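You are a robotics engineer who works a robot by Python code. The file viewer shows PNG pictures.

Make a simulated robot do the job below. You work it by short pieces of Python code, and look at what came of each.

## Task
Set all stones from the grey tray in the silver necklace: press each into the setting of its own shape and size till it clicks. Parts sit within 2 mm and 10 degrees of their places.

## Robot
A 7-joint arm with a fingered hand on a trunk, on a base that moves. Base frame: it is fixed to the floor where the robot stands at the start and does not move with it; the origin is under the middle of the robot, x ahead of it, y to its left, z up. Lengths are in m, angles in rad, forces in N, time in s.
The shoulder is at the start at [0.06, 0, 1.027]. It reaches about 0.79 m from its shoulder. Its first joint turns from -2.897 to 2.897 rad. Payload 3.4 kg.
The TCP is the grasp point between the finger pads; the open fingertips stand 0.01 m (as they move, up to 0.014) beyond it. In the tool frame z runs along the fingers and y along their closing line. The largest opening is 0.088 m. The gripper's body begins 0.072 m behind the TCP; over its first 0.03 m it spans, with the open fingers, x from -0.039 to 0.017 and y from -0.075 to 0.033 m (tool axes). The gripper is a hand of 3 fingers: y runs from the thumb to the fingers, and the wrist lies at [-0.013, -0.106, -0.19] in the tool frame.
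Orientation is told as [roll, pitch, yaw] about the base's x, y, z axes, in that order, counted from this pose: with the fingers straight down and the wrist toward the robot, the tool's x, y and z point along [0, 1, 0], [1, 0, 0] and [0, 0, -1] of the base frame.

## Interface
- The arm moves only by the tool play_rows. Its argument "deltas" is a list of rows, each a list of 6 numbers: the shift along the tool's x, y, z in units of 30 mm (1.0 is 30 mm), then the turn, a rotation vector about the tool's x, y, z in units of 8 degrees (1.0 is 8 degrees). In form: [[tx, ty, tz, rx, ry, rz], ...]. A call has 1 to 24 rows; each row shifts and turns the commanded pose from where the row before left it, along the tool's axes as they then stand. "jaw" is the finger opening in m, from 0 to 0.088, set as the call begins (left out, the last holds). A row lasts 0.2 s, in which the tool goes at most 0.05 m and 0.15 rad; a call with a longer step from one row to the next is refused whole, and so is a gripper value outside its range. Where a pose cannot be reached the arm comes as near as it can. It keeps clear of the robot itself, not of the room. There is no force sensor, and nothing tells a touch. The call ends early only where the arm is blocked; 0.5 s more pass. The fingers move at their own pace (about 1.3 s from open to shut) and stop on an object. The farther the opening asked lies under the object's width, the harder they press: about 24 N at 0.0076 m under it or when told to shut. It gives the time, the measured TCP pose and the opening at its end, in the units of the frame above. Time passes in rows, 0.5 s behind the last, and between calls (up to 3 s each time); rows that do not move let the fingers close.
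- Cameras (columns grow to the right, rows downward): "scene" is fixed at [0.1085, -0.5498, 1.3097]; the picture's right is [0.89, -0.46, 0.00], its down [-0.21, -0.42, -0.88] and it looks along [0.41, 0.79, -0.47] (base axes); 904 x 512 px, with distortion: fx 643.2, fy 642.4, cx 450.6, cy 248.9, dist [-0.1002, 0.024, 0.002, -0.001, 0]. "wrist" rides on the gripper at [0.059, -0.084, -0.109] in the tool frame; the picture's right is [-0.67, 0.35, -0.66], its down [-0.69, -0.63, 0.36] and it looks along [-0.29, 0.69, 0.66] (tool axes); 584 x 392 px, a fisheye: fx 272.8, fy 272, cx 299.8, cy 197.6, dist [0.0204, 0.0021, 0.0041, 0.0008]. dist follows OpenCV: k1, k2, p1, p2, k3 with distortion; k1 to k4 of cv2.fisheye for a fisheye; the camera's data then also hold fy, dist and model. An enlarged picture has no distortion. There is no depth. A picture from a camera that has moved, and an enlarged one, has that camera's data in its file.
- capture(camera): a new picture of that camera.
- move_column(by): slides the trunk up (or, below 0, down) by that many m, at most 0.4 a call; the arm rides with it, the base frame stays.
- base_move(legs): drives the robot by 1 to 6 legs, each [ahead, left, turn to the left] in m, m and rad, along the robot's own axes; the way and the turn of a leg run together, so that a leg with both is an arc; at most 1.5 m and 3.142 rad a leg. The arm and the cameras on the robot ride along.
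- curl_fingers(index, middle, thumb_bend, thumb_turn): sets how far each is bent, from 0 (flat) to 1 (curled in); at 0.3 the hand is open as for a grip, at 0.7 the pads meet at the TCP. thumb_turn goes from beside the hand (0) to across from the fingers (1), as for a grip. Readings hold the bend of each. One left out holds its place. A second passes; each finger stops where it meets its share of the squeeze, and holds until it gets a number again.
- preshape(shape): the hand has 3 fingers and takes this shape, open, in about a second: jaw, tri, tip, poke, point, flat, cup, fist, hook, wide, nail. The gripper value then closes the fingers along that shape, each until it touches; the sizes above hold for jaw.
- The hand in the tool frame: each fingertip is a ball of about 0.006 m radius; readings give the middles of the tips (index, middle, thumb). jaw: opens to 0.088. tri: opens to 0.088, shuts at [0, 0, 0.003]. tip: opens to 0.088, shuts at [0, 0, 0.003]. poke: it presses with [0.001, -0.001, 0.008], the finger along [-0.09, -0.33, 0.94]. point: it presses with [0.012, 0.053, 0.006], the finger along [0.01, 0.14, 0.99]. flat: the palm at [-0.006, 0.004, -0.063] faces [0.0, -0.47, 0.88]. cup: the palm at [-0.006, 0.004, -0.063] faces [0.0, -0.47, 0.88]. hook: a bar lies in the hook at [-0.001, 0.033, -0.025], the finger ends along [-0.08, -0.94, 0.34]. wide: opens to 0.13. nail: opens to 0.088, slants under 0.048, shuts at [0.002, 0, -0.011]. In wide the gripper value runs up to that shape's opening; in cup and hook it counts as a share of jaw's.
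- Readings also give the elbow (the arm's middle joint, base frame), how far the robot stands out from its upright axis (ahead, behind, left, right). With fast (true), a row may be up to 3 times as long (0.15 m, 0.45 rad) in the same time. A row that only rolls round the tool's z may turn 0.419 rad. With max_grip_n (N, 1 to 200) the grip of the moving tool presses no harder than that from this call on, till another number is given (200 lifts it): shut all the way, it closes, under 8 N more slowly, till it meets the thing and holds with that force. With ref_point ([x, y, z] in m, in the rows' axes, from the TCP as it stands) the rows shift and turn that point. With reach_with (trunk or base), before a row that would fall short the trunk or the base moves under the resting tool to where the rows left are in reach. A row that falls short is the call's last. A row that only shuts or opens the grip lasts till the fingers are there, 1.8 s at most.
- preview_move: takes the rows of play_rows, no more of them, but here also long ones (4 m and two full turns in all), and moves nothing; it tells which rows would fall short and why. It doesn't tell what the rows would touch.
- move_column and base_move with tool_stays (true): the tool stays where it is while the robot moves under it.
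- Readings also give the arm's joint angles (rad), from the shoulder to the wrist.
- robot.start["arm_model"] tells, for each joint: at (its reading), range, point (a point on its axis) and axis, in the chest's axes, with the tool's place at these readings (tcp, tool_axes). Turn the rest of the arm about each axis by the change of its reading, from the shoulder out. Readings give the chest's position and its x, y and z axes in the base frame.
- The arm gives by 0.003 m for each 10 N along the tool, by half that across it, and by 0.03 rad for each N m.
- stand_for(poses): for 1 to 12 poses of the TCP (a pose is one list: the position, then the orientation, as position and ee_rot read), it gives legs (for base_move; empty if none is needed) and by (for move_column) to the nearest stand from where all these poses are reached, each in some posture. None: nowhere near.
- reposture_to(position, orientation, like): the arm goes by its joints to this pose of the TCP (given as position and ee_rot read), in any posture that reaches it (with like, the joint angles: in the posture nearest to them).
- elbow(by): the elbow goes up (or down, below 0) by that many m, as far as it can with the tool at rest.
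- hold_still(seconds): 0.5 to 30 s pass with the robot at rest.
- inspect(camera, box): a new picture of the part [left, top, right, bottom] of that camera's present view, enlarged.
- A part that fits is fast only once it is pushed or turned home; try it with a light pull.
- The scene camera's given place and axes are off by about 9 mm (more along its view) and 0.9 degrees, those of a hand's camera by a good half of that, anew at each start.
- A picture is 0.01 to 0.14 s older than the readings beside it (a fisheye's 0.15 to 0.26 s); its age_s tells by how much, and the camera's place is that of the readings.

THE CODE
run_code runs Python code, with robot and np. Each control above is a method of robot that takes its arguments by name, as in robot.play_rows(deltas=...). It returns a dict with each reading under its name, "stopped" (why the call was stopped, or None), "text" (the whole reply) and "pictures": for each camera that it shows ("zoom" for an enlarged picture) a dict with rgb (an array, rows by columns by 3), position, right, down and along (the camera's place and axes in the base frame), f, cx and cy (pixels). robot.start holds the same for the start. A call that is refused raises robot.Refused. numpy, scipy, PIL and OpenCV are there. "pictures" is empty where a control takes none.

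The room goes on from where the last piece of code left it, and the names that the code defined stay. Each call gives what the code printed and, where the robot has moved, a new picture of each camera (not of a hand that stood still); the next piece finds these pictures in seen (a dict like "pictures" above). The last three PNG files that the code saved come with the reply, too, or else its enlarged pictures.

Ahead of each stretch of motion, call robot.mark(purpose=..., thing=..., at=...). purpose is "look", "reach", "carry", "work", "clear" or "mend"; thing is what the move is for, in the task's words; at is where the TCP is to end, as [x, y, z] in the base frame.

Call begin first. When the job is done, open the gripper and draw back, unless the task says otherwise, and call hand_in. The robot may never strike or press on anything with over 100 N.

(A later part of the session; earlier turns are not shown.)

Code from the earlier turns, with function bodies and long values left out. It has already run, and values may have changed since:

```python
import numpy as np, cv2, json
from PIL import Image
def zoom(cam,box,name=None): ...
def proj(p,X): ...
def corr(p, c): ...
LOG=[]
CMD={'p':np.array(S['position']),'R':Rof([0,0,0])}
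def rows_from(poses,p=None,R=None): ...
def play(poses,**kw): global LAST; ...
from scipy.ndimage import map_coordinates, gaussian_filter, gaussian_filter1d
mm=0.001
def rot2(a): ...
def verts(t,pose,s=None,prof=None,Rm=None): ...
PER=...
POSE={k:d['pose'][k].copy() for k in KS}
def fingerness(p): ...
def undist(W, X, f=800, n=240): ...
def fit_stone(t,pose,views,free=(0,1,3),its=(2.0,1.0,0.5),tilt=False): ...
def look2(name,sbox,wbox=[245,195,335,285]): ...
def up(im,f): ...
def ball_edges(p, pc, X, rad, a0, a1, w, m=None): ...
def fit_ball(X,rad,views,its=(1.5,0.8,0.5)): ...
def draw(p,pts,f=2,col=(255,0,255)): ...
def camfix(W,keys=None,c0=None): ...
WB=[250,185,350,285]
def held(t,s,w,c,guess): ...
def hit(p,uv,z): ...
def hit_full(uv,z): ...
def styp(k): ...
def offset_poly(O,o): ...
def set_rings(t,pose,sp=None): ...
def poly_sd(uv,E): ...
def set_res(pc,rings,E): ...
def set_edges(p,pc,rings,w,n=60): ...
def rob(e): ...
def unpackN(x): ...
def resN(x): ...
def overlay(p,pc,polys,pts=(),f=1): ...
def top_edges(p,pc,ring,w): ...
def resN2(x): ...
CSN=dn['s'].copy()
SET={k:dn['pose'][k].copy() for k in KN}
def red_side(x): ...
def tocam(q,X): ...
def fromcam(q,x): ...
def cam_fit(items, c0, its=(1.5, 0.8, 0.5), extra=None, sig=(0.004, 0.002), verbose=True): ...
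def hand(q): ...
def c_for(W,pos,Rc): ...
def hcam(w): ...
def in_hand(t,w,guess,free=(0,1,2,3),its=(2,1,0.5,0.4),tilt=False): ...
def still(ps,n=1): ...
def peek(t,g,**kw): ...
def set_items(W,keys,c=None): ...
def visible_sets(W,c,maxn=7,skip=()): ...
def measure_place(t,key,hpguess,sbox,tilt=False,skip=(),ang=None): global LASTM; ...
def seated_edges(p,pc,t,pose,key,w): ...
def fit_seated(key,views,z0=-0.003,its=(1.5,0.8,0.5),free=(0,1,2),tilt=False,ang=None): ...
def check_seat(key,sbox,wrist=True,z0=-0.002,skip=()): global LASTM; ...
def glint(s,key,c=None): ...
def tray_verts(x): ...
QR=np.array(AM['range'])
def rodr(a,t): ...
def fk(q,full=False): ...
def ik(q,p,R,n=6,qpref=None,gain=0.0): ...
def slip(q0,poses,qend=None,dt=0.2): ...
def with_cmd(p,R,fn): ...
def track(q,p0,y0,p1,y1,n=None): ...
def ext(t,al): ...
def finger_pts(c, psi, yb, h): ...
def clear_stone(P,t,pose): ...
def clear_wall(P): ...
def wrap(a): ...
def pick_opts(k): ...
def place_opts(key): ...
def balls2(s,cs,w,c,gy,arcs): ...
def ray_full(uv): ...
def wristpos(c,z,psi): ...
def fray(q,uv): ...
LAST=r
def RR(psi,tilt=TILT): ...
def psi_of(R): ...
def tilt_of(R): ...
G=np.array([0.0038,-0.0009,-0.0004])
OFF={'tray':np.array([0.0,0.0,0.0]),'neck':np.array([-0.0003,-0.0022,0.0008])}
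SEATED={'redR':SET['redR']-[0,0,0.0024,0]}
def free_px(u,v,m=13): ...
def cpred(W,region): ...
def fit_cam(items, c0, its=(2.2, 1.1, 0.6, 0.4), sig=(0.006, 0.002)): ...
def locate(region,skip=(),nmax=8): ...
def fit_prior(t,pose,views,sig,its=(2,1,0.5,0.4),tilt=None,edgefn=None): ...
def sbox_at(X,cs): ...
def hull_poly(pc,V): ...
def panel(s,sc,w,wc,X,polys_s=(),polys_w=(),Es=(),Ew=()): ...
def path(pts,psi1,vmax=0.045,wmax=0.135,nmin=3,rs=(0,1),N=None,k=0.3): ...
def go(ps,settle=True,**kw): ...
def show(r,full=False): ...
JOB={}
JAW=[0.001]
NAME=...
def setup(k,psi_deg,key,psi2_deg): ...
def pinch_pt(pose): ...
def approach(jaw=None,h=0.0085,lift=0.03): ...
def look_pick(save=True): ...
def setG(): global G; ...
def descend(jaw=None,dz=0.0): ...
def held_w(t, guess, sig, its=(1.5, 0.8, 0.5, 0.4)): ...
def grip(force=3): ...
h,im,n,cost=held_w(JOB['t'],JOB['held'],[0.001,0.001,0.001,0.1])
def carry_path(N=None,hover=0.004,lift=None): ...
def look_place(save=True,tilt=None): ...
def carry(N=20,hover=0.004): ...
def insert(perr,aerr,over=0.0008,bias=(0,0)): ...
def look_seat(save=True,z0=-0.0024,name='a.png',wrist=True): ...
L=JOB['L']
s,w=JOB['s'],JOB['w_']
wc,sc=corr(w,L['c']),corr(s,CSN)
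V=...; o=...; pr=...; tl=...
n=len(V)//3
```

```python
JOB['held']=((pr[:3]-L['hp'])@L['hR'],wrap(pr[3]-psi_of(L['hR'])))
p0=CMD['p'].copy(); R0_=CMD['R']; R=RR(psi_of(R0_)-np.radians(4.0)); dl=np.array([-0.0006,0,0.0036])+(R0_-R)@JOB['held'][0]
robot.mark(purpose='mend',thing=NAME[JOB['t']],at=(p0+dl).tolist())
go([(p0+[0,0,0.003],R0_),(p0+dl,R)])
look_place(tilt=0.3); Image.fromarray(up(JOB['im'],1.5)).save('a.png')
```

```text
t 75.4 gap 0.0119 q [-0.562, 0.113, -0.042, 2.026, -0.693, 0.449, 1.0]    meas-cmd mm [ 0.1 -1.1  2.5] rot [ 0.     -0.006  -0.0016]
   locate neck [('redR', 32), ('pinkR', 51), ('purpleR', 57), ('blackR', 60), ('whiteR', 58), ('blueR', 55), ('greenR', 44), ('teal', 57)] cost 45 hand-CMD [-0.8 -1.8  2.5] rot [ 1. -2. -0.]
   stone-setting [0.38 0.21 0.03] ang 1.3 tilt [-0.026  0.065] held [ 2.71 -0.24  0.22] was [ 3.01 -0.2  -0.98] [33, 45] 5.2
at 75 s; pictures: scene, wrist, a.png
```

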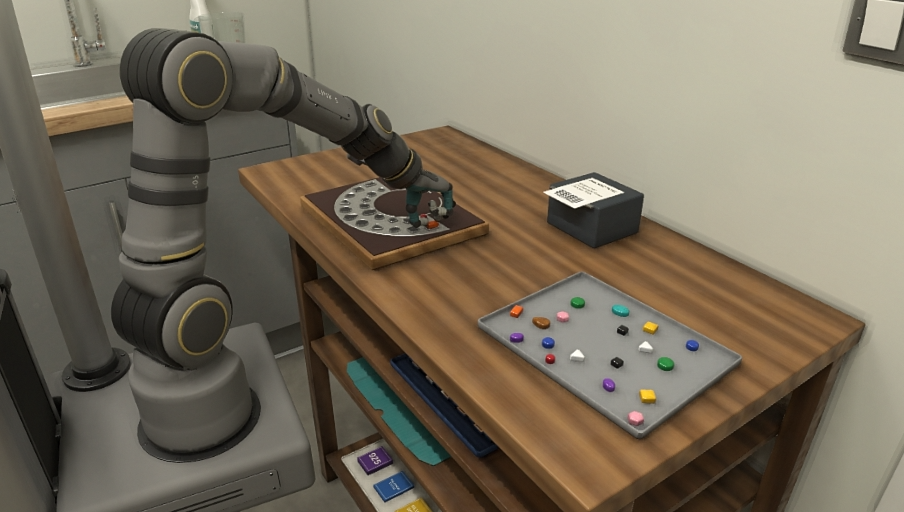

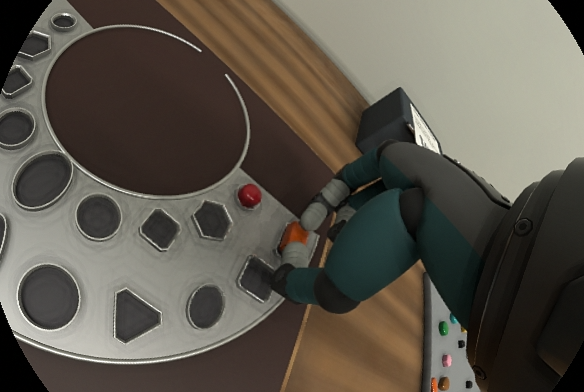

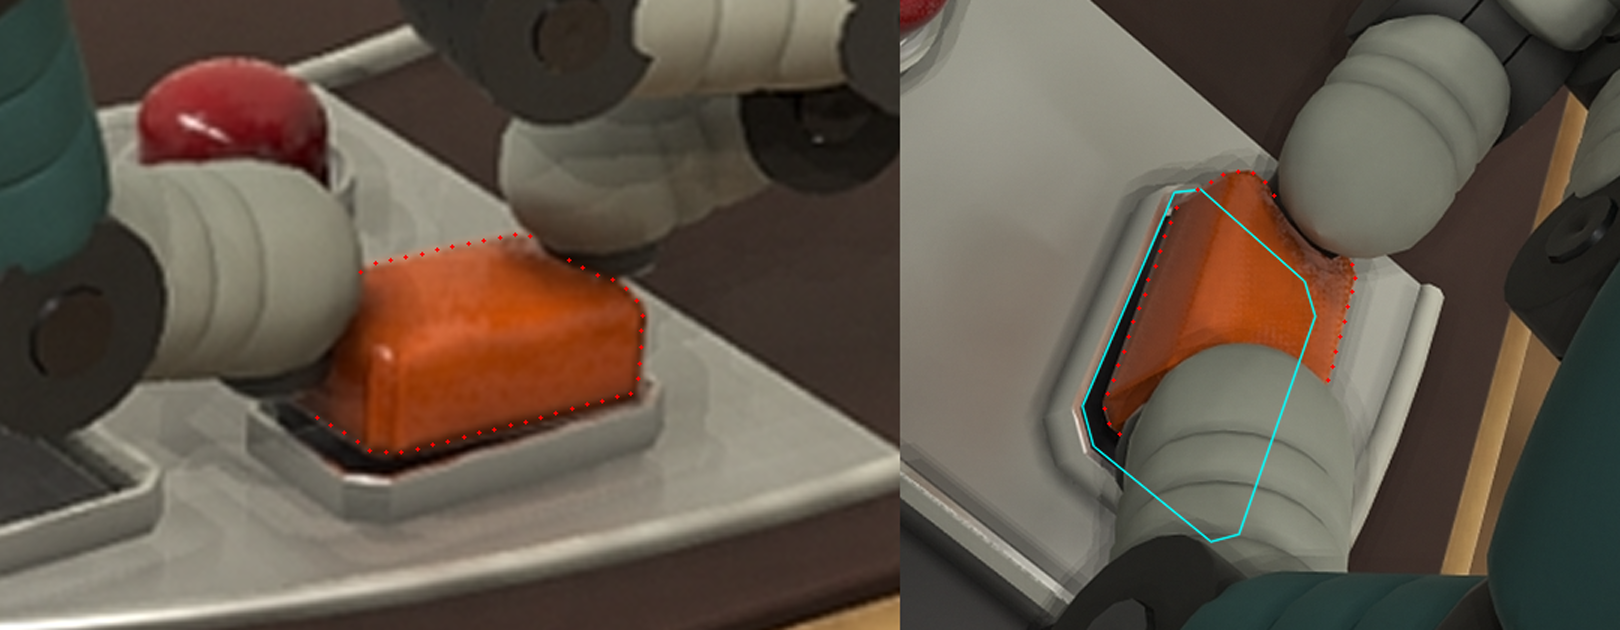

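```python
p0=CMD['p'].copy(); R=CMD['R']; dl=np.array([-0.0003,-0.0001,-0.0036])
robot.mark(purpose='work',thing=NAME[JOB['t']],at=(p0+dl).tolist())
go([(p0+dl*0.4,R),(p0+dl*0.8,R),(p0+dl,R)])
x=look_seat(); Image.fromarray(up(JOB['im'],1.5)).save('a.png'); s_in=JOB['s']
```

```text
t 76.9 gap 0.0119 q [-0.565, 0.115, -0.045, 2.033, -0.705, 0.44, 1.016]    meas-cmd mm [ 0.8 -0.5  4.2] rot [ 0.003  -0.007  -0.0026]
   locate neck [('redR', 32), ('pinkR', 53), ('purpleR', 58), ('blackR', 59), ('whiteR', 59), ('blueR', 55), ('greenR', 46), ('teal', 58)] cost 47 hand-CMD [-1.4 -1.7  3.9] rot [ 3. -4. -2.]
   seat [-0.22 -0.   -2.23] ang 0.3 tilt [0.009 0.02 ] [20, 16] 1.7 hand over rim [-0.1 -2.5 -1.9]
at 77 s; pictures: scene, wrist, a.png
```

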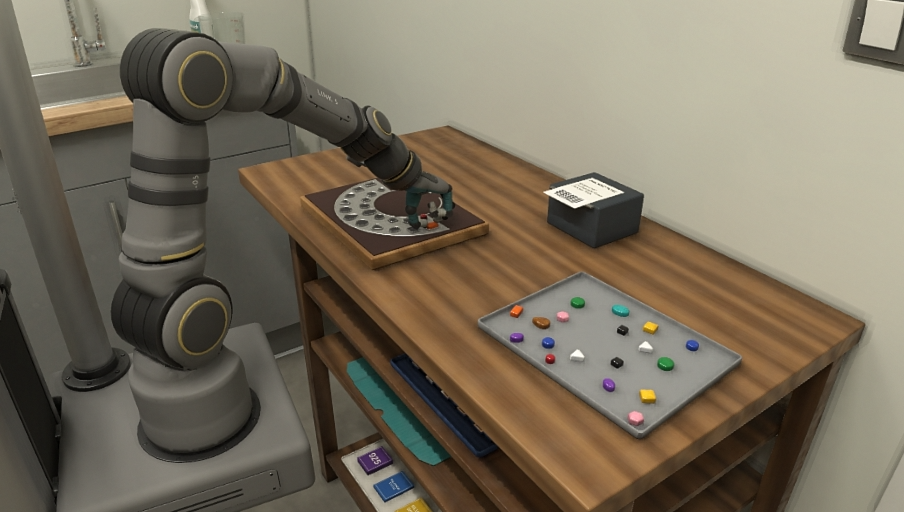

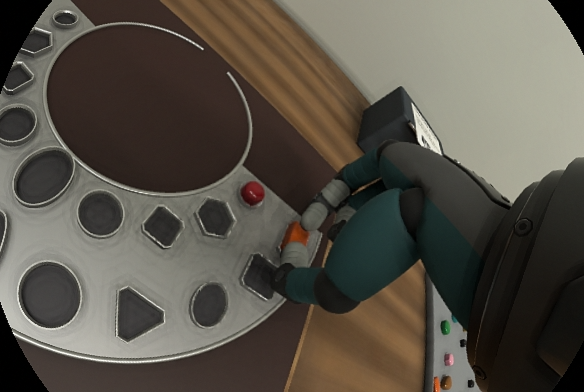

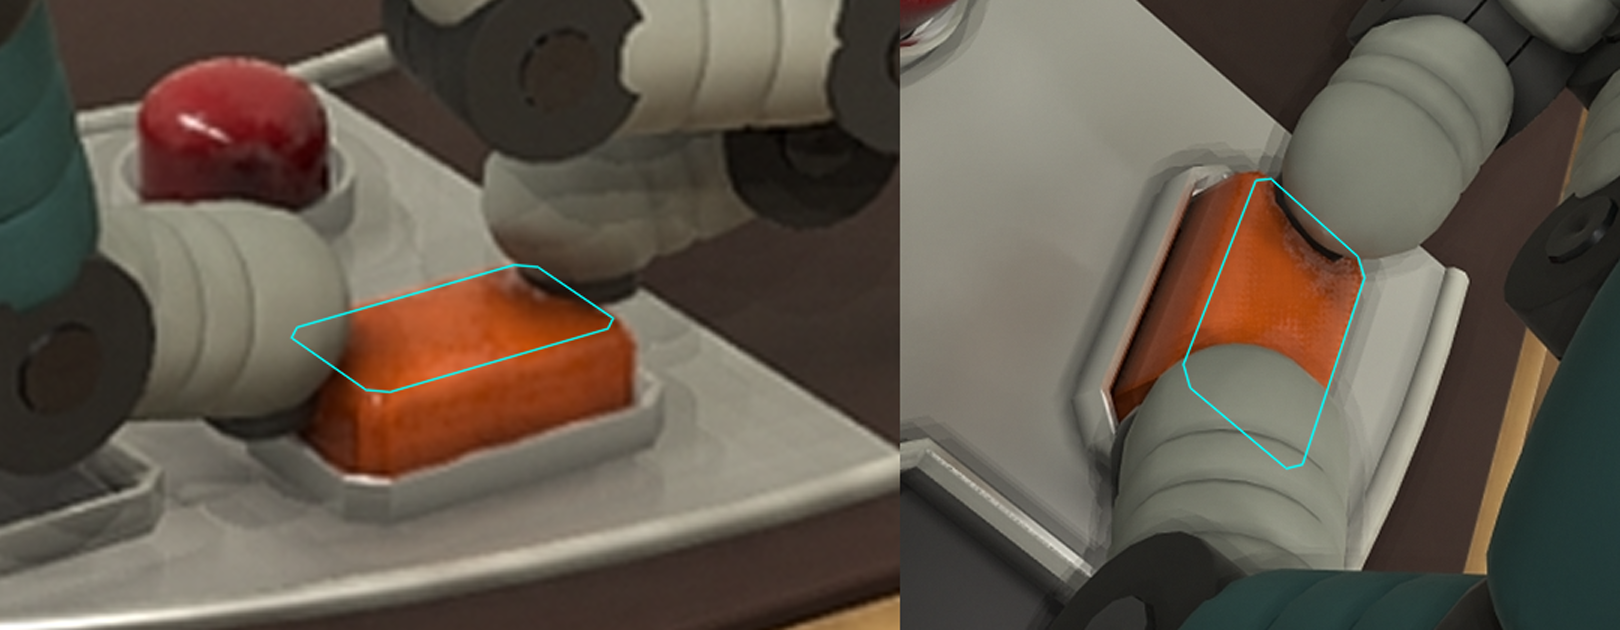

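```python
L=JOB['L']; s,w=JOB['s'],JOB['w_']
o_,E=balls2(s,CSN,w,L['c'],(-0.0125,0.0115),[([(-60,20)],[(-150,-10)]),([(150,200)],[(20,90),(185,230)])]); print(o_)
Rs=np.eye(3); Rs[:2,:2]=rot2(SET['orangeR'][3])
for b in o_: print('ball from seated stone bottom centre (along,across,up)',((L['hp']+L['hR']@(b/1000)-SET['orangeR'][:3]+[0,0,0.0024])@Rs*1000).round(1))
u,v=proj(corr(s,CSN),SET['orangeR'][:3])[0].astype(int)
Image.fromarray(np.hstack([up(s['rgb'][v-70:v+30,u-80:u+80],7),up(w['rgb'][120:400,160:440],2.5)])).save('a.png'); print(LAST['fingertips'],LAST['bend'])
```

```text
[array([  4.8, -12.9, -12. ]), array([  4.2,  10.8, -12.4])]
ball from seated stone bottom centre (along,across,up) [-13.6   3.1  11.8]
ball from seated stone bottom centre (along,across,up) [ 9.9  1.1 13.4]
[[0.0028, 0.0089, -0.012], [-0.0073, -0.0036, -0.0446], [0.0024, -0.0142, -0.0109]] [0.74, 0.97, 0.5, 1.0]
at 77 s; pictures: a.png
```

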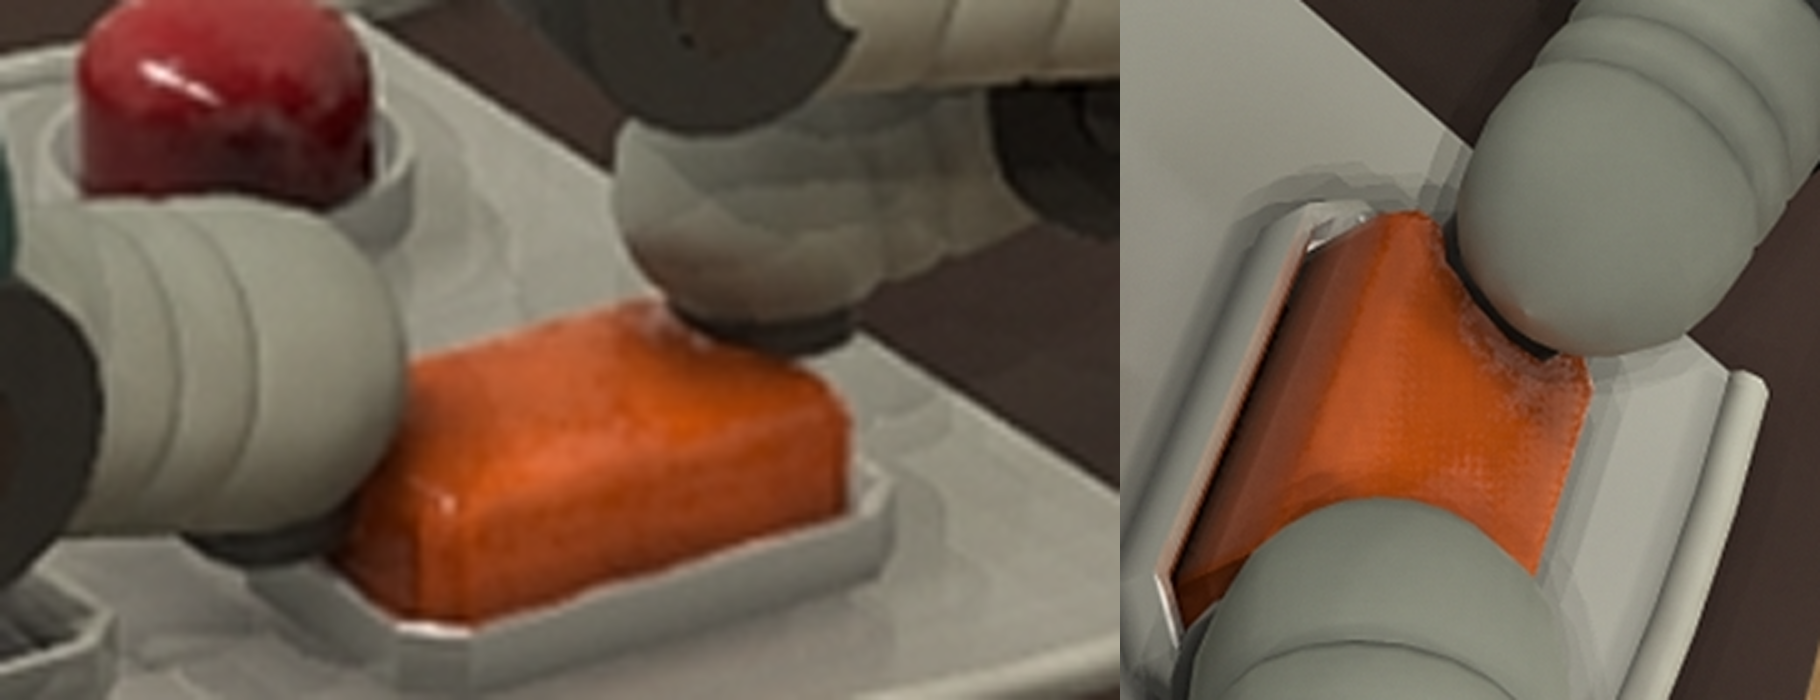

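```python
p0=CMD['p'].copy(); R=CMD['R']; a=p0+[0.0003,0,0.0008]+R@np.array([-0.001,0,0])
robot.mark(purpose='work',thing=NAME[JOB['t']],at=a.tolist())
go([(a,R)],settle=False,jaw=0.023); print()
r=play([(a,R)],jaw=0.0,max_grip_n=3)
x=look_seat(False); im1=JOB['im']; s_a=JOB['s']
go([(a+[0,0,0.0015],R),(a+[0,0,0.003],R)])
x=look_seat(False); s_b=JOB['s']
Image.fromarray(np.vstack([im1,JOB['im']])).save('a.png')
```

```text
t 77.8 gap 0.0202 q [-0.562, 0.117, -0.045, 2.035, -0.702, 0.438, 1.011]    meas-cmd mm [ 0.6 -0.2  0.4] rot [ 0.     -0.002  -0.0006]

t 79.4 gap 0.0144 q [-0.562, 0.115, -0.045, 2.035, -0.7, 0.438, 1.009]    meas-cmd mm [ 0.4 -0.1  0.8] rot [ 0.     -0.002   0.0004]
   locate neck [('redR', 33), ('pinkR', 56), ('purpleR', 58), ('blackR', 59), ('whiteR', 58), ('blueR', 56), ('greenR', 47), ('teal', 57)] cost 47 hand-CMD [-0.9 -1.8  2. ] rot [ 2. -1.  0.]
   seat [-0.22  0.05 -2.29] ang 0.1 tilt [0.016 0.01 ] [24, 23] 2.0 hand over rim [ 0.7 -3.5 -3.1]
t 80.7 gap 0.011 q [-0.56, 0.112, -0.044, 2.032, -0.695, 0.443, 1.0]    meas-cmd mm [ 1.9 -1.2  1.5] rot [ 0.     -0.005   0.0004]
   locate neck [('redR', 32), ('pinkR', 53), ('purpleR', 56), ('blackR', 60), ('whiteR', 59), ('blueR', 55), ('greenR', 52), ('teal', 58)] cost 47 hand-CMD [-1.  -2.1  1.2] rot [ 2. -3. -1.]
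   seat [-0.22 -0.02 -2.28] ang 0.5 tilt [0.015 0.01 ] [24, 17] 2.5 hand over rim [ 0.7 -3.9 -0.9]
at 81 s; pictures: scene, wrist, a.png
```

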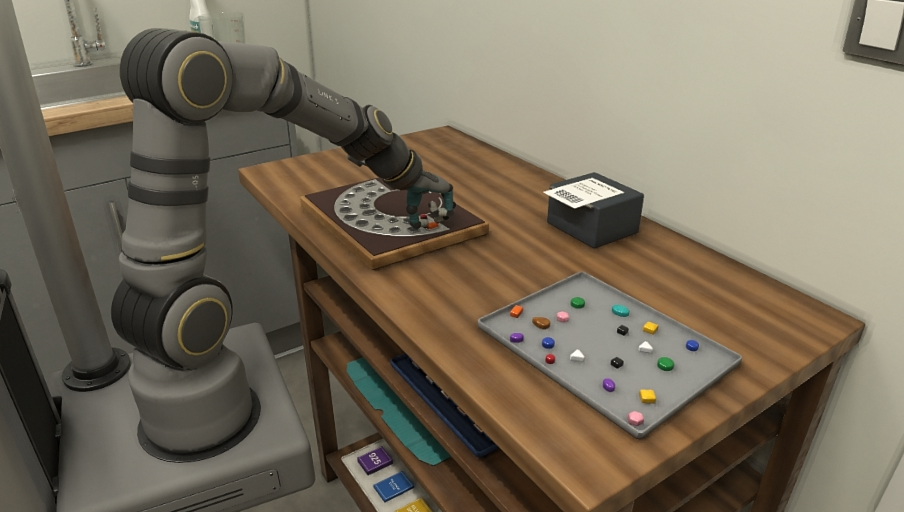

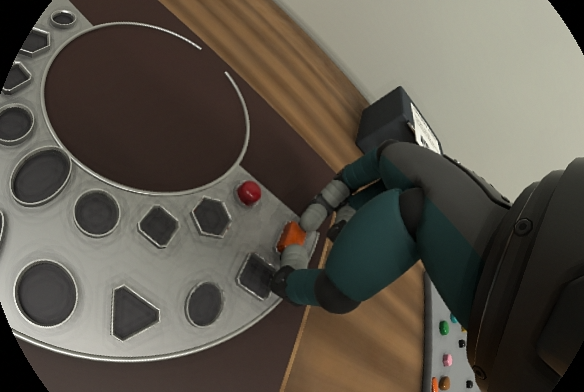

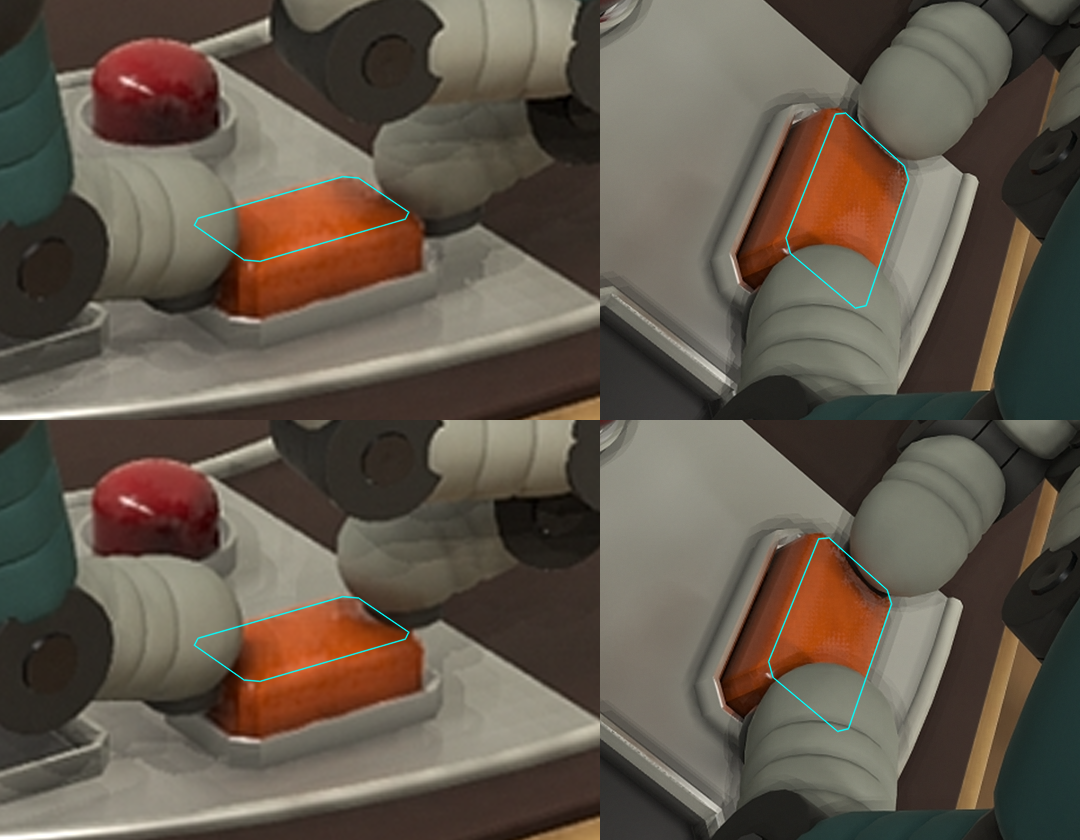

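```python
SEATED['orangeR']=SET['orangeR']+[-0.0002,0,-0.0023,0]
def setG():
    global G
    w=JOB['w']*1000; G=np.array([4.1,-0.9+0.13*(w-12),-0.7])*mm
def approach(jaw=None,h=0.0085):
    setG(); k=JOB['k']; R=RR(JOB['psi']); fin=pinch_pt(POSE[k])-R@G-OFF['tray']; tgt=fin+[0,0,h]; p0=CMD['p'].copy()
    zt=0.862; a=np.r_[p0[:2],zt]; b=np.r_[tgt[:2],zt]
    ps=path([a-[0,0,0.012],a,a+[0,0,0.006],a*0.5+b*0.5+[0,0,0.008],b,np.r_[tgt[:2],0.85],tgt],JOB['psi'],vmax=0.046,rs=(0.05,0.93),k=0.33)
    Sl,qs=slip(np.array(LAST['joint angles']),[(CMD['p'],CMD['R'])]+ps); mg=np.minimum(qs-QR[:,0],QR[:,1]-qs).min()
    pv=robot.preview_move(deltas=rows_from(ps))['text']; print('   rows',len(ps),'max dq',np.abs(np.diff(qs,axis=0)).max().round(2),'margin',mg.round(2),pv[:22])
    assert pv.startswith('every row'),pv
    robot.mark(purpose='reach',thing=NAME[JOB['t']],at=fin.tolist())
    kw={} if jaw is None else {'jaw':float(jaw)}
    if jaw is not None: JAW[0]=jaw
    return go(ps,**kw)
def pick_rest(jaw=None,tol=(0.0012,0.002,0.0007)):
    look_pick(False); e=descend(jaw)
    if abs(e[0])<tol[0] and abs(e[1])<tol[1] and abs(e[2])<tol[2]:
        grip(); Image.fromarray(np.hstack([JOB['im'],JOB['im2']])).save('a.png'); return True
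    Image.fromarray(JOB['im']).save('a.png'); return False
setup('yellowB',-29,'yellowR',7)
approach(jaw=0.020)
pick_rest()
```

```text
yellowB -> yellowR psi [-29.    7.5] w 15.8 wall 8.9 tray nbrs []
   rows 17 max dq 0.16 margin 0.48 every row is in reach

t 85.0 gap 0.0194 q [0.262, 0.449, -0.379, 1.665, 0.515, 0.394, -0.456]    meas-cmd mm [ 1.8 -0.7  4.1] rot [ 0.001  -0.003   0.0055]
   locate tray [('purpleB', 56), ('blackB', 51), ('greenB', 54), ('whiteB', 40), ('whiteA', 44), ('redA', 60), ('blueB', 60), ('blackA', 54)] cost 17 hand-CMD [-1.  -0.9  1.7] rot [-0. -4.  2.]
   stone-map [-0.06 -0.07  0.02] -0.2 [44, 60] 2.6
   to go [ 0.82 -1.23 -9.37] dpsi -0.3
t 86.5 gap 0.0194 q [0.281, 0.468, -0.358, 1.667, 0.534, 0.372, -0.476]    meas-cmd mm [ 1.8 -1.5  2.4] rot [ 0.001  -0.003   0.0055]
   locate tray [('purpleB', 54), ('blackB', 54), ('greenB', 53), ('whiteB', 39), ('whiteA', 43), ('blueB', 60), ('blackA', 43), ('yellowA', 60)] cost 16 hand-CMD [-0.8 -1.2  1.5] rot [-0. -5.  3.]
   stone-map [-0.09 -0.06  0.02] -0.1 [46, 43] 3.0
   to go [-0.24  0.31  0.26] dpsi -0.2
   in tool axes [ 0.16 -0.35 -0.28]
t 87.7 gap 0.0113 q [0.281, 0.468, -0.358, 1.667, 0.534, 0.374, -0.476]    meas-cmd mm [ 1.8 -1.5  2.4] rot [ 0.002  -0.004   0.0015]
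   before [ 4.26 -0.76 -0.98] -0.2 gripped [ 4.33 -0.53 -1.06] 2.2 43 5.7
at 88 s; pictures: scene, wrist, a.png
```

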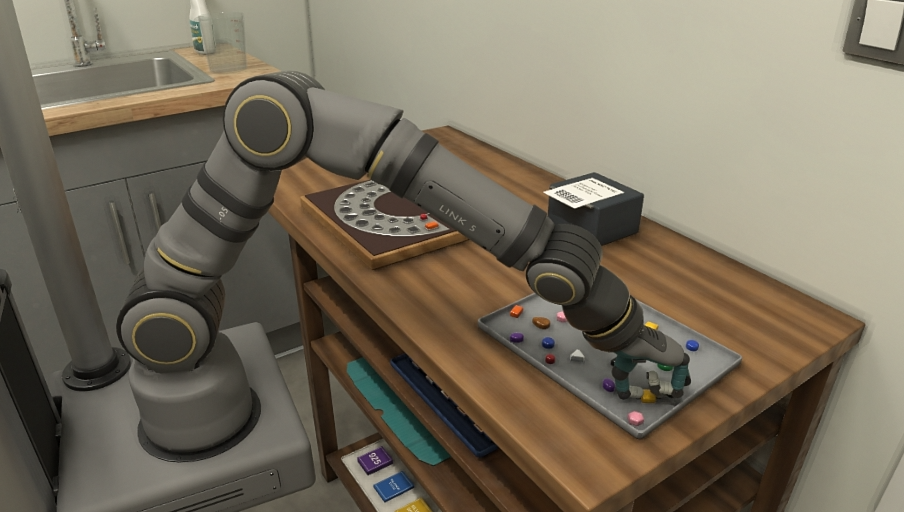

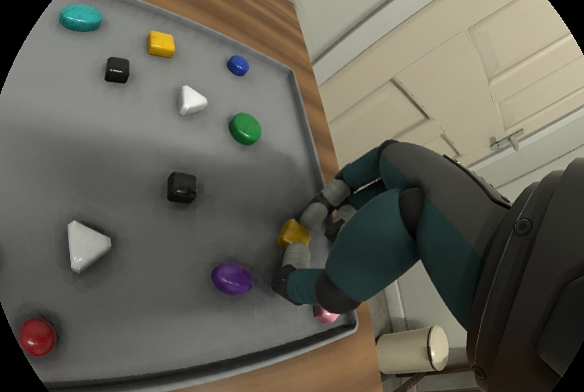

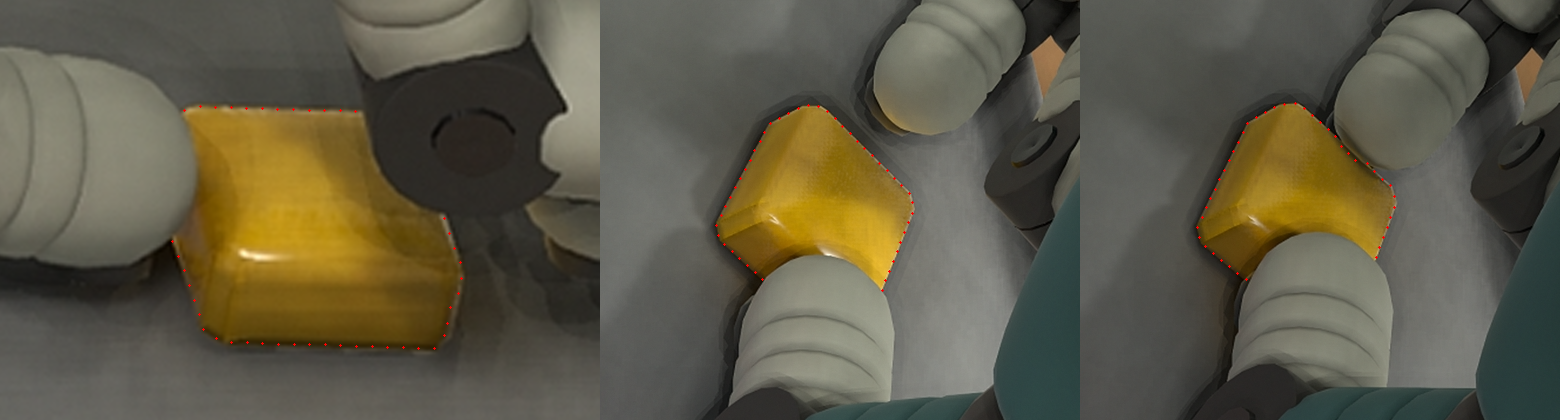

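```python
OFF['neck']=np.array([-0.0012,-0.0019,0.0022])
JOB['ang0']=JOB['held'][1]
carry(); look_place(tilt=0.3); Image.fromarray(up(JOB['im'],1.4)).save('a.png')
```

```text
model [ 0.087  0.137 -0.016] max dq 0.14 margin 0.39
t 92.5 gap 0.0108 q [-0.459, 0.023, 0.11, 2.124, -0.723, 0.459, 1.049]    meas-cmd mm [0.4 0.3 3.1] rot [ 0.004  -0.001   0.0016]
   locate neck [('purpleR', 48), ('pinkR', 51), ('redR', 33), ('blackR', 60), ('whiteR', 60), ('blueR', 60), ('greenR', 53), ('teal', 59)] cost 48 hand-CMD [-0.5 -1.5  3.3] rot [ 4.  3. -0.]
   stone-setting [0.66 0.45 4.41] ang -2.5 tilt [-0.078 -0.054] held [ 4.41 -0.58 -0.33] was [ 4.33 -0.53 -1.06] [41, 43] 4.6
at 93 s; pictures: scene, wrist, a.png
```

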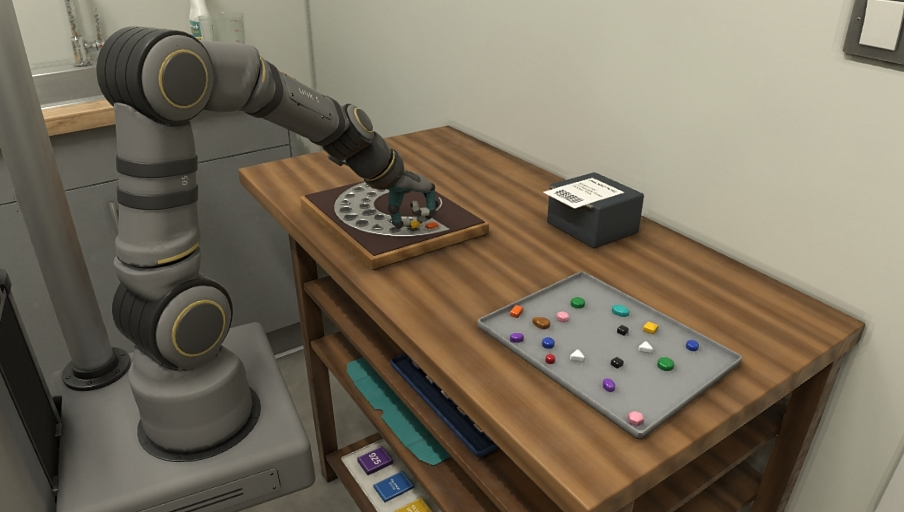

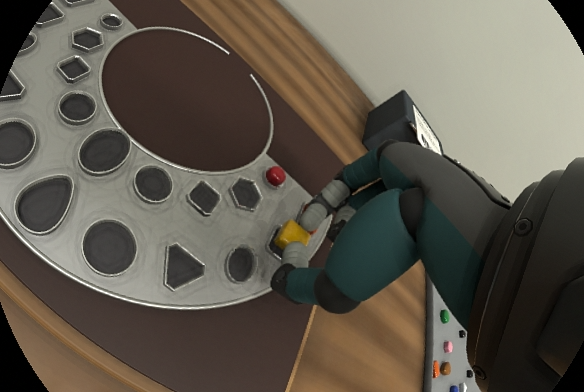

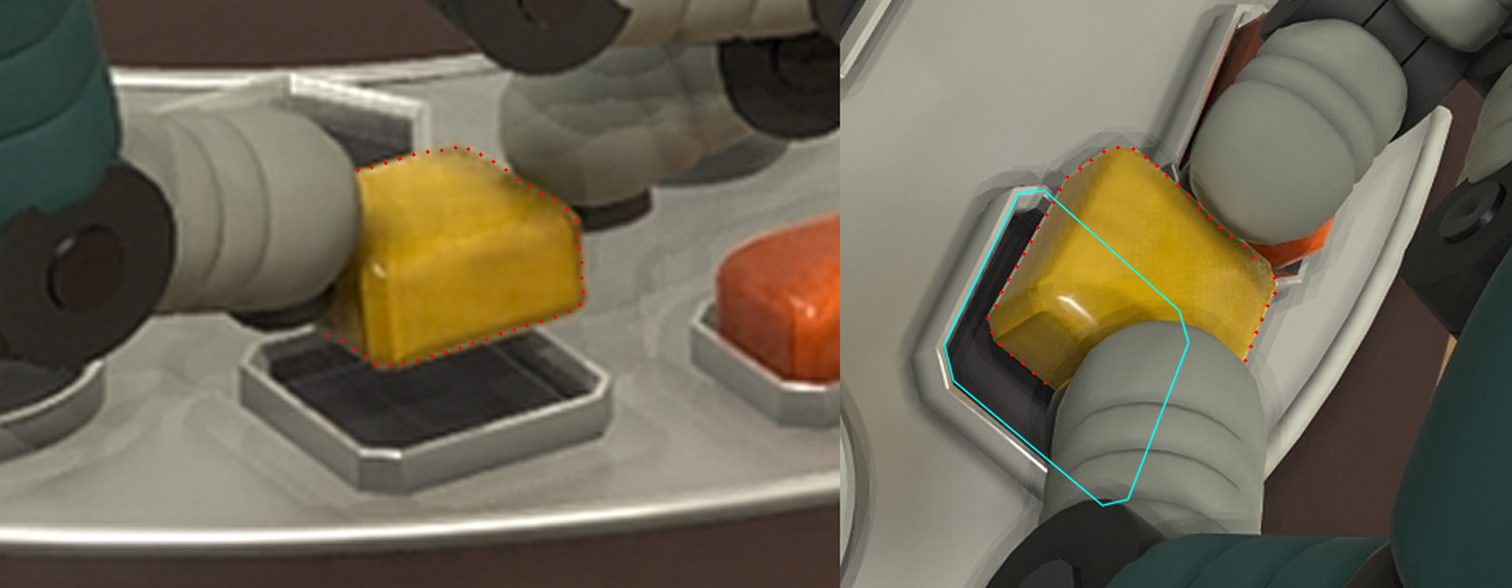

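```python
def lower(h=0.0013):
    perr,aerr=JOB['perr'],JOB['aerr']; p0=CMD['p'].copy(); R0_=CMD['R']; R=RR(psi_of(R0_)-(aerr if abs(aerr)>0.015 else 0))
    OFF['neck']=JOB['L']['hp']-CMD['p']
    dl=np.array([-perr[0],-perr[1],min(0,h-perr[2])])+(R0_-R)@JOB['held'][0]
    go([(p0+dl*[0.85,0.85,0.5],R),(p0+dl,R)]); look_place(False,tilt=0.3)
def press_in(over=0.0018,gain=0.7,**kw):
    perr,aerr=JOB['perr'],JOB['aerr']; p0=CMD['p'].copy(); R0_=CMD['R']; R=RR(psi_of(R0_)-(aerr if abs(aerr)>0.02 else 0))
    OFF['neck']=JOB['L']['hp']-CMD['p']
    dl=np.array([-perr[0]*gain,-perr[1]*gain,-(perr[2]+0.0024+over)])+(R0_-R)@JOB['held'][0]
    robot.mark(purpose='work',thing=NAME[JOB['t']],at=(p0+dl).tolist()); JOB['over']=over
    go([(p0+dl*[1,1,0.18],R),(p0+dl*[1,1,0.48],R),(p0+dl*[1,1,0.8],R),(p0+dl,R)],**kw)
    return look_seat(False)
def pull(up_=0.0022):
    p0=CMD['p'].copy(); R=CMD['R']; dz=JOB['over']+up_
    robot.mark(purpose='work',thing=NAME[JOB['t']],at=(p0+[0,0,dz]).tolist())
    go([(p0+[0,0,dz*0.55],R),(p0+[0,0,dz],R)]); return look_seat(False)
lower(); ims=[JOB['im']]
if np.hypot(*JOB['perr'][:2])<0.0008 and abs(JOB['aerr'])<0.05:
    x=press_in(); ims.append(JOB['im'])
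    if abs(x[2])<0.0005:
        x=pull(); ims.append(JOB['im'])
Image.fromarray(np.vstack(ims)).save('a.png')
```

```text
t 94.0 gap 0.0108 q [-0.449, 0.019, 0.105, 2.14, -0.696, 0.419, 0.984]    meas-cmd mm [ 1.2 -2.   2.3] rot [ 0.004 -0.001 -0.001]
   locate neck [('purpleR', 54), ('pinkR', 57), ('redR', 34), ('blackR', 59), ('whiteR', 60), ('blueR', 59), ('greenR', 55), ('teal', 58)] cost 47 hand-CMD [-0.9 -1.8  3. ] rot [ 2.  2. -1.]
   stone-setting [-0.37 -0.31  1.02] ang -0.2 tilt [-0.084 -0.051] held [ 4.38 -0.62 -0.37] was [ 4.41 -0.58 -0.33] [42, 43] 3.3
t 95.7 gap 0.0115 q [-0.449, 0.03, 0.105, 2.145, -0.721, 0.405, 1.009]    meas-cmd mm [ 1.5 -0.7  3.2] rot [ 0.003 -0.003  0.002]
   locate neck [('purpleR', 53), ('pinkR', 52), ('redR', 33), ('blackR', 60), ('whiteR', 60), ('blueR', 58), ('greenR', 55), ('teal', 58)] cost 44 hand-CMD [-0.7 -2.1  3.9] rot [ 3.  0. -0.]
   seat [-0.17 -0.25 -2.25] ang 0.0 tilt [-0.011  0.013] [23, 24] 2.2 hand over rim [ 1.3 -4.6 -3.6]
t 97.5 gap 0.0082 q [-0.447, 0.021, 0.105, 2.142, -0.703, 0.414, 0.99]    meas-cmd mm [ 1.1 -2.3  3.2] rot [ 0.002 -0.003 -0.002]
   locate neck [('purpleR', 54), ('pinkR', 54), ('redR', 33), ('blackR', 59), ('whiteR', 60), ('blueR', 59), ('greenR', 56), ('teal', 58)] cost 45 hand-CMD [-0.9 -2.8  2.8] rot [ 2.  2. -1.]
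   seat [-0.04 -0.17 -2.37] ang -0.2 tilt [-0.009 -0.015] [20, 16] 2.6 hand over rim [ 1.1 -5.4 -0.8]
at 98 s; pictures: scene, wrist, a.png
```

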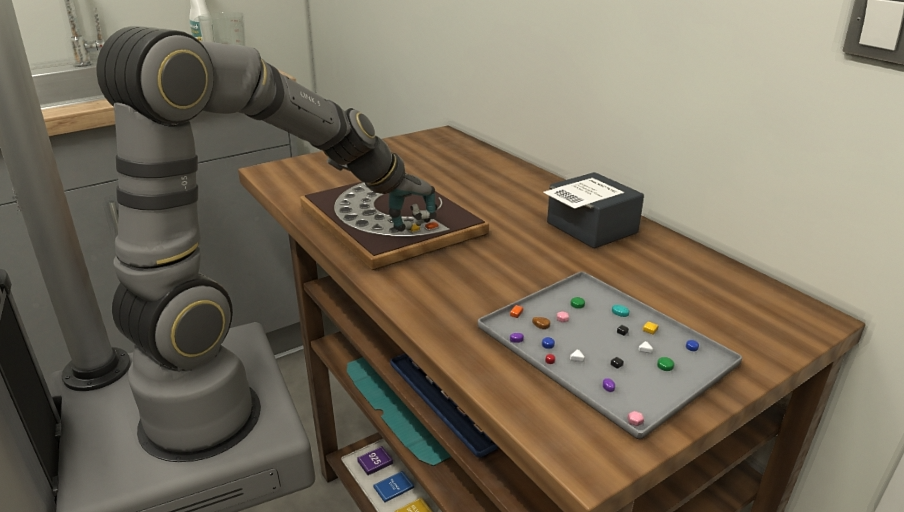

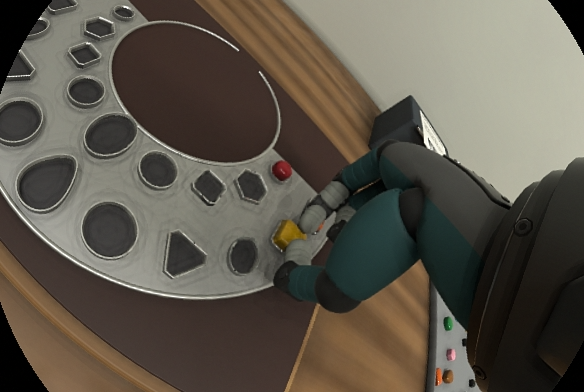

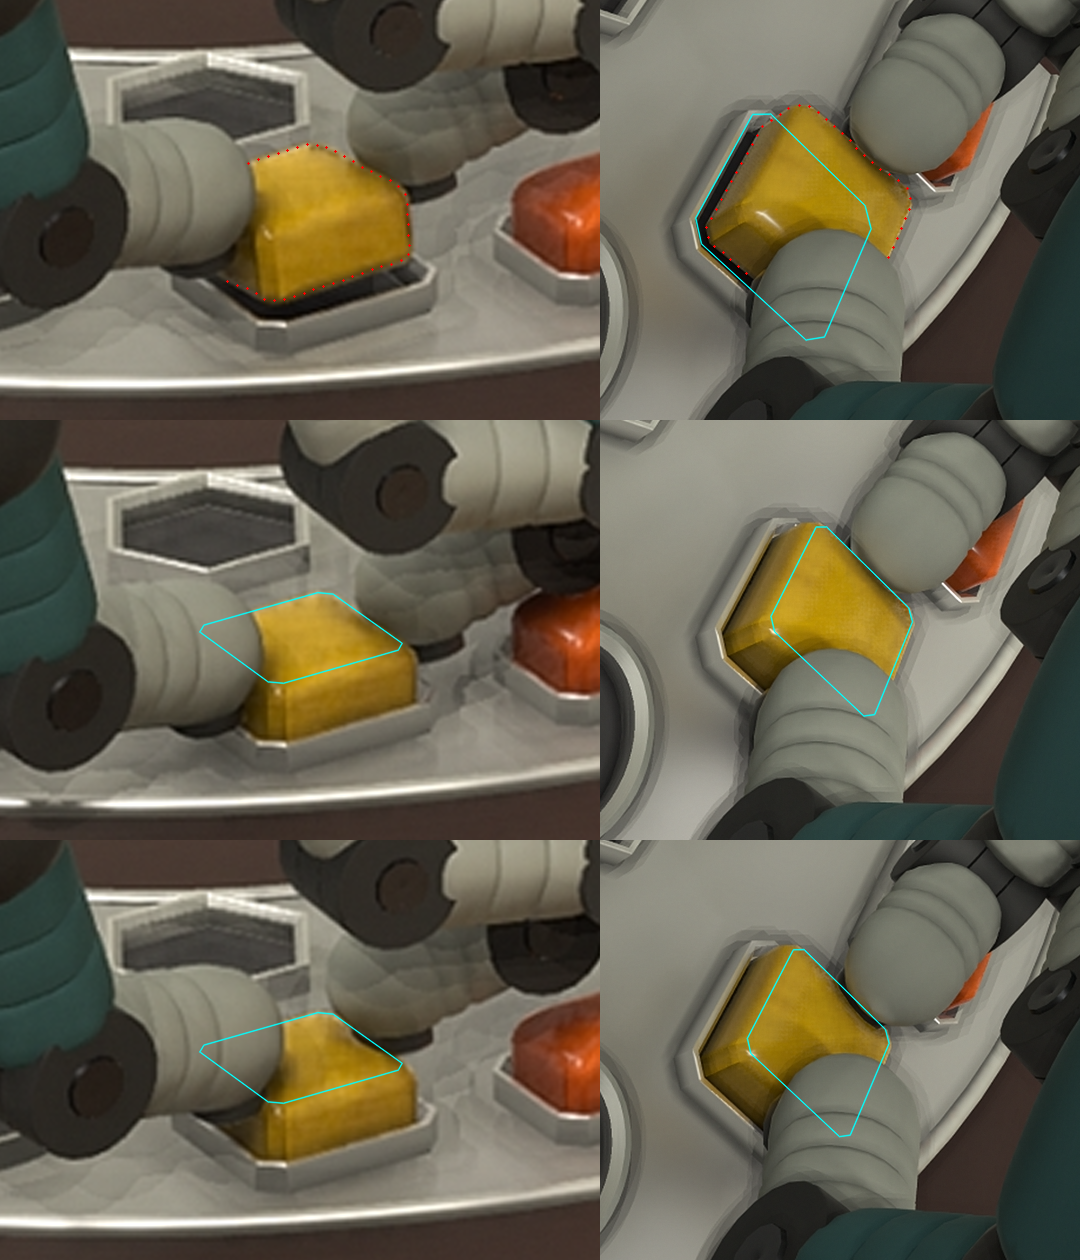

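```python
def done():
    key=JOB['key']; SEATED[key]=SET[key]-[0,0,0.00235,0]; JOB_LAST.update(key=key,s=JOB['s'],ims=list(ims))
JOB_LAST={}
def shift_between(a,b,roi):
    A=a[roi].astype(np.float32); B=b[roi].astype(np.float32)
    def ch(I): return gaussian_filter(np.log(I[...,0]+8)-np.log(I[...,2]+8),1.0) if JOB_LAST['key'][:5] not in('black','white') else gaussian_filter(np.log(I.mean(2)+8),1.0)
    A,B=ch(A),ch(B); M=np.eye(2,3,dtype=np.float32)
    try: cc,M=cv2.findTransformECC(A,B,M,cv2.MOTION_TRANSLATION,(3,50,1e-4),None,1)
    except cv2.error: return None
    return M[:,2].round(2),round(cc,3)
def after_check():
    key=JOB_LAST['key']; s=zoom('scene',sbox_at(SET[key][:3],CSN)); sc=corr(s,CSN)
    x,o,ED=fit_seated(key,[(s,sc)],-0.0024,free=(2,),its=(1.0,0.6,0.4)); print('   after',key,'z',round((x[0]-0.0024)*1000,2),len(ED[0][0]),round(o.cost,1))
    u,v=(proj(sc,SET[key][:3])[0]*3).astype(int); im=np.pad(up(s['rgb'],3),((600,600),(600,600),(0,0)))[v+600-260:v+600+160,u+600-300:u+600+300]
    return im
done()
setup('blackB',11,'blackR',7)
approach(jaw=0.019)
im=after_check(); roi=np.s_[265:320,270:430]
print(shift_between(JOB_LAST['ims'][1],im,roi),shift_between(JOB_LAST['ims'][2],im,roi),'px at 0.093 mm')
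Image.fromarray(np.hstack([JOB_LAST['ims'][1][:,:600],JOB_LAST['ims'][2][:,:600],im])).save('b.png')
pick_rest(jaw=0.015)
```

```text
blackB -> blackR psi [10.7  7.5] w 11.8 wall 39.1 tray nbrs []
   rows 15 max dq 0.34 margin 0.41 every row is in reach

t 101.4 gap 0.0183 q [0.169, 0.532, -0.536, 1.592, 1.096, 0.831, -1.438]    meas-cmd mm [ 2.8 -0.   1.8] rot [ 0.     -0.004  -0.0032]
   after yellowR z -2.4 33 0.5
(array([ 0.21, -0.83], dtype=float32), 0.992) (array([ 0.07, -0.74], dtype=float32), 0.993) px at 0.093 mm
   locate tray [('purpleB', 55), ('whiteA', 43), ('blackA', 57), ('redA', 59), ('blueA', 47), ('yellowA', 60), ('pinkA', 60), ('teal', 60)] cost 16 hand-CMD [ 0.7 -0.9  1. ] rot [ 2. -6. -5.]
   stone-map [-0.11 -0.05  0.07] 0.1 [39, 35] 4.8
   to go [-1.56 -0.41 -7.97] dpsi 0.4
t 102.9 gap 0.015 q [0.18, 0.539, -0.527, 1.607, 1.114, 0.819, -1.466]    meas-cmd mm [ 0.5 -0.9  0.8] rot [ 0.001  -0.007  -0.0032]
   locate tray [('whiteA', 43), ('blackA', 60), ('redA', 51), ('blueA', 48), ('yellowA', 60), ('pinkA', 60), ('teal', 60), ('brown', 57)] cost 22 hand-CMD [ 0.1 -1.6  0.9] rot [ 2. -7. -5.]
   stone-map [-0.06  0.02 -0.02] -1.1 [42, 32] 6.2
   to go [0.59 0.83 0.03] dpsi -0.8
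   in tool axes [0.72 0.73 0.02]
t 104.1 gap 0.0063 q [0.18, 0.539, -0.527, 1.607, 1.114, 0.819, -1.466]    meas-cmd mm [ 0.4 -0.9  1.1] rot [ 0.001  -0.007  -0.0032]
   before [ 4.82 -0.19 -0.68] -0.8 gripped [ 5.14 -0.98 -0.72] 3.7 36 5.0
at 104 s; pictures: scene, wrist, b.png, a.png
```

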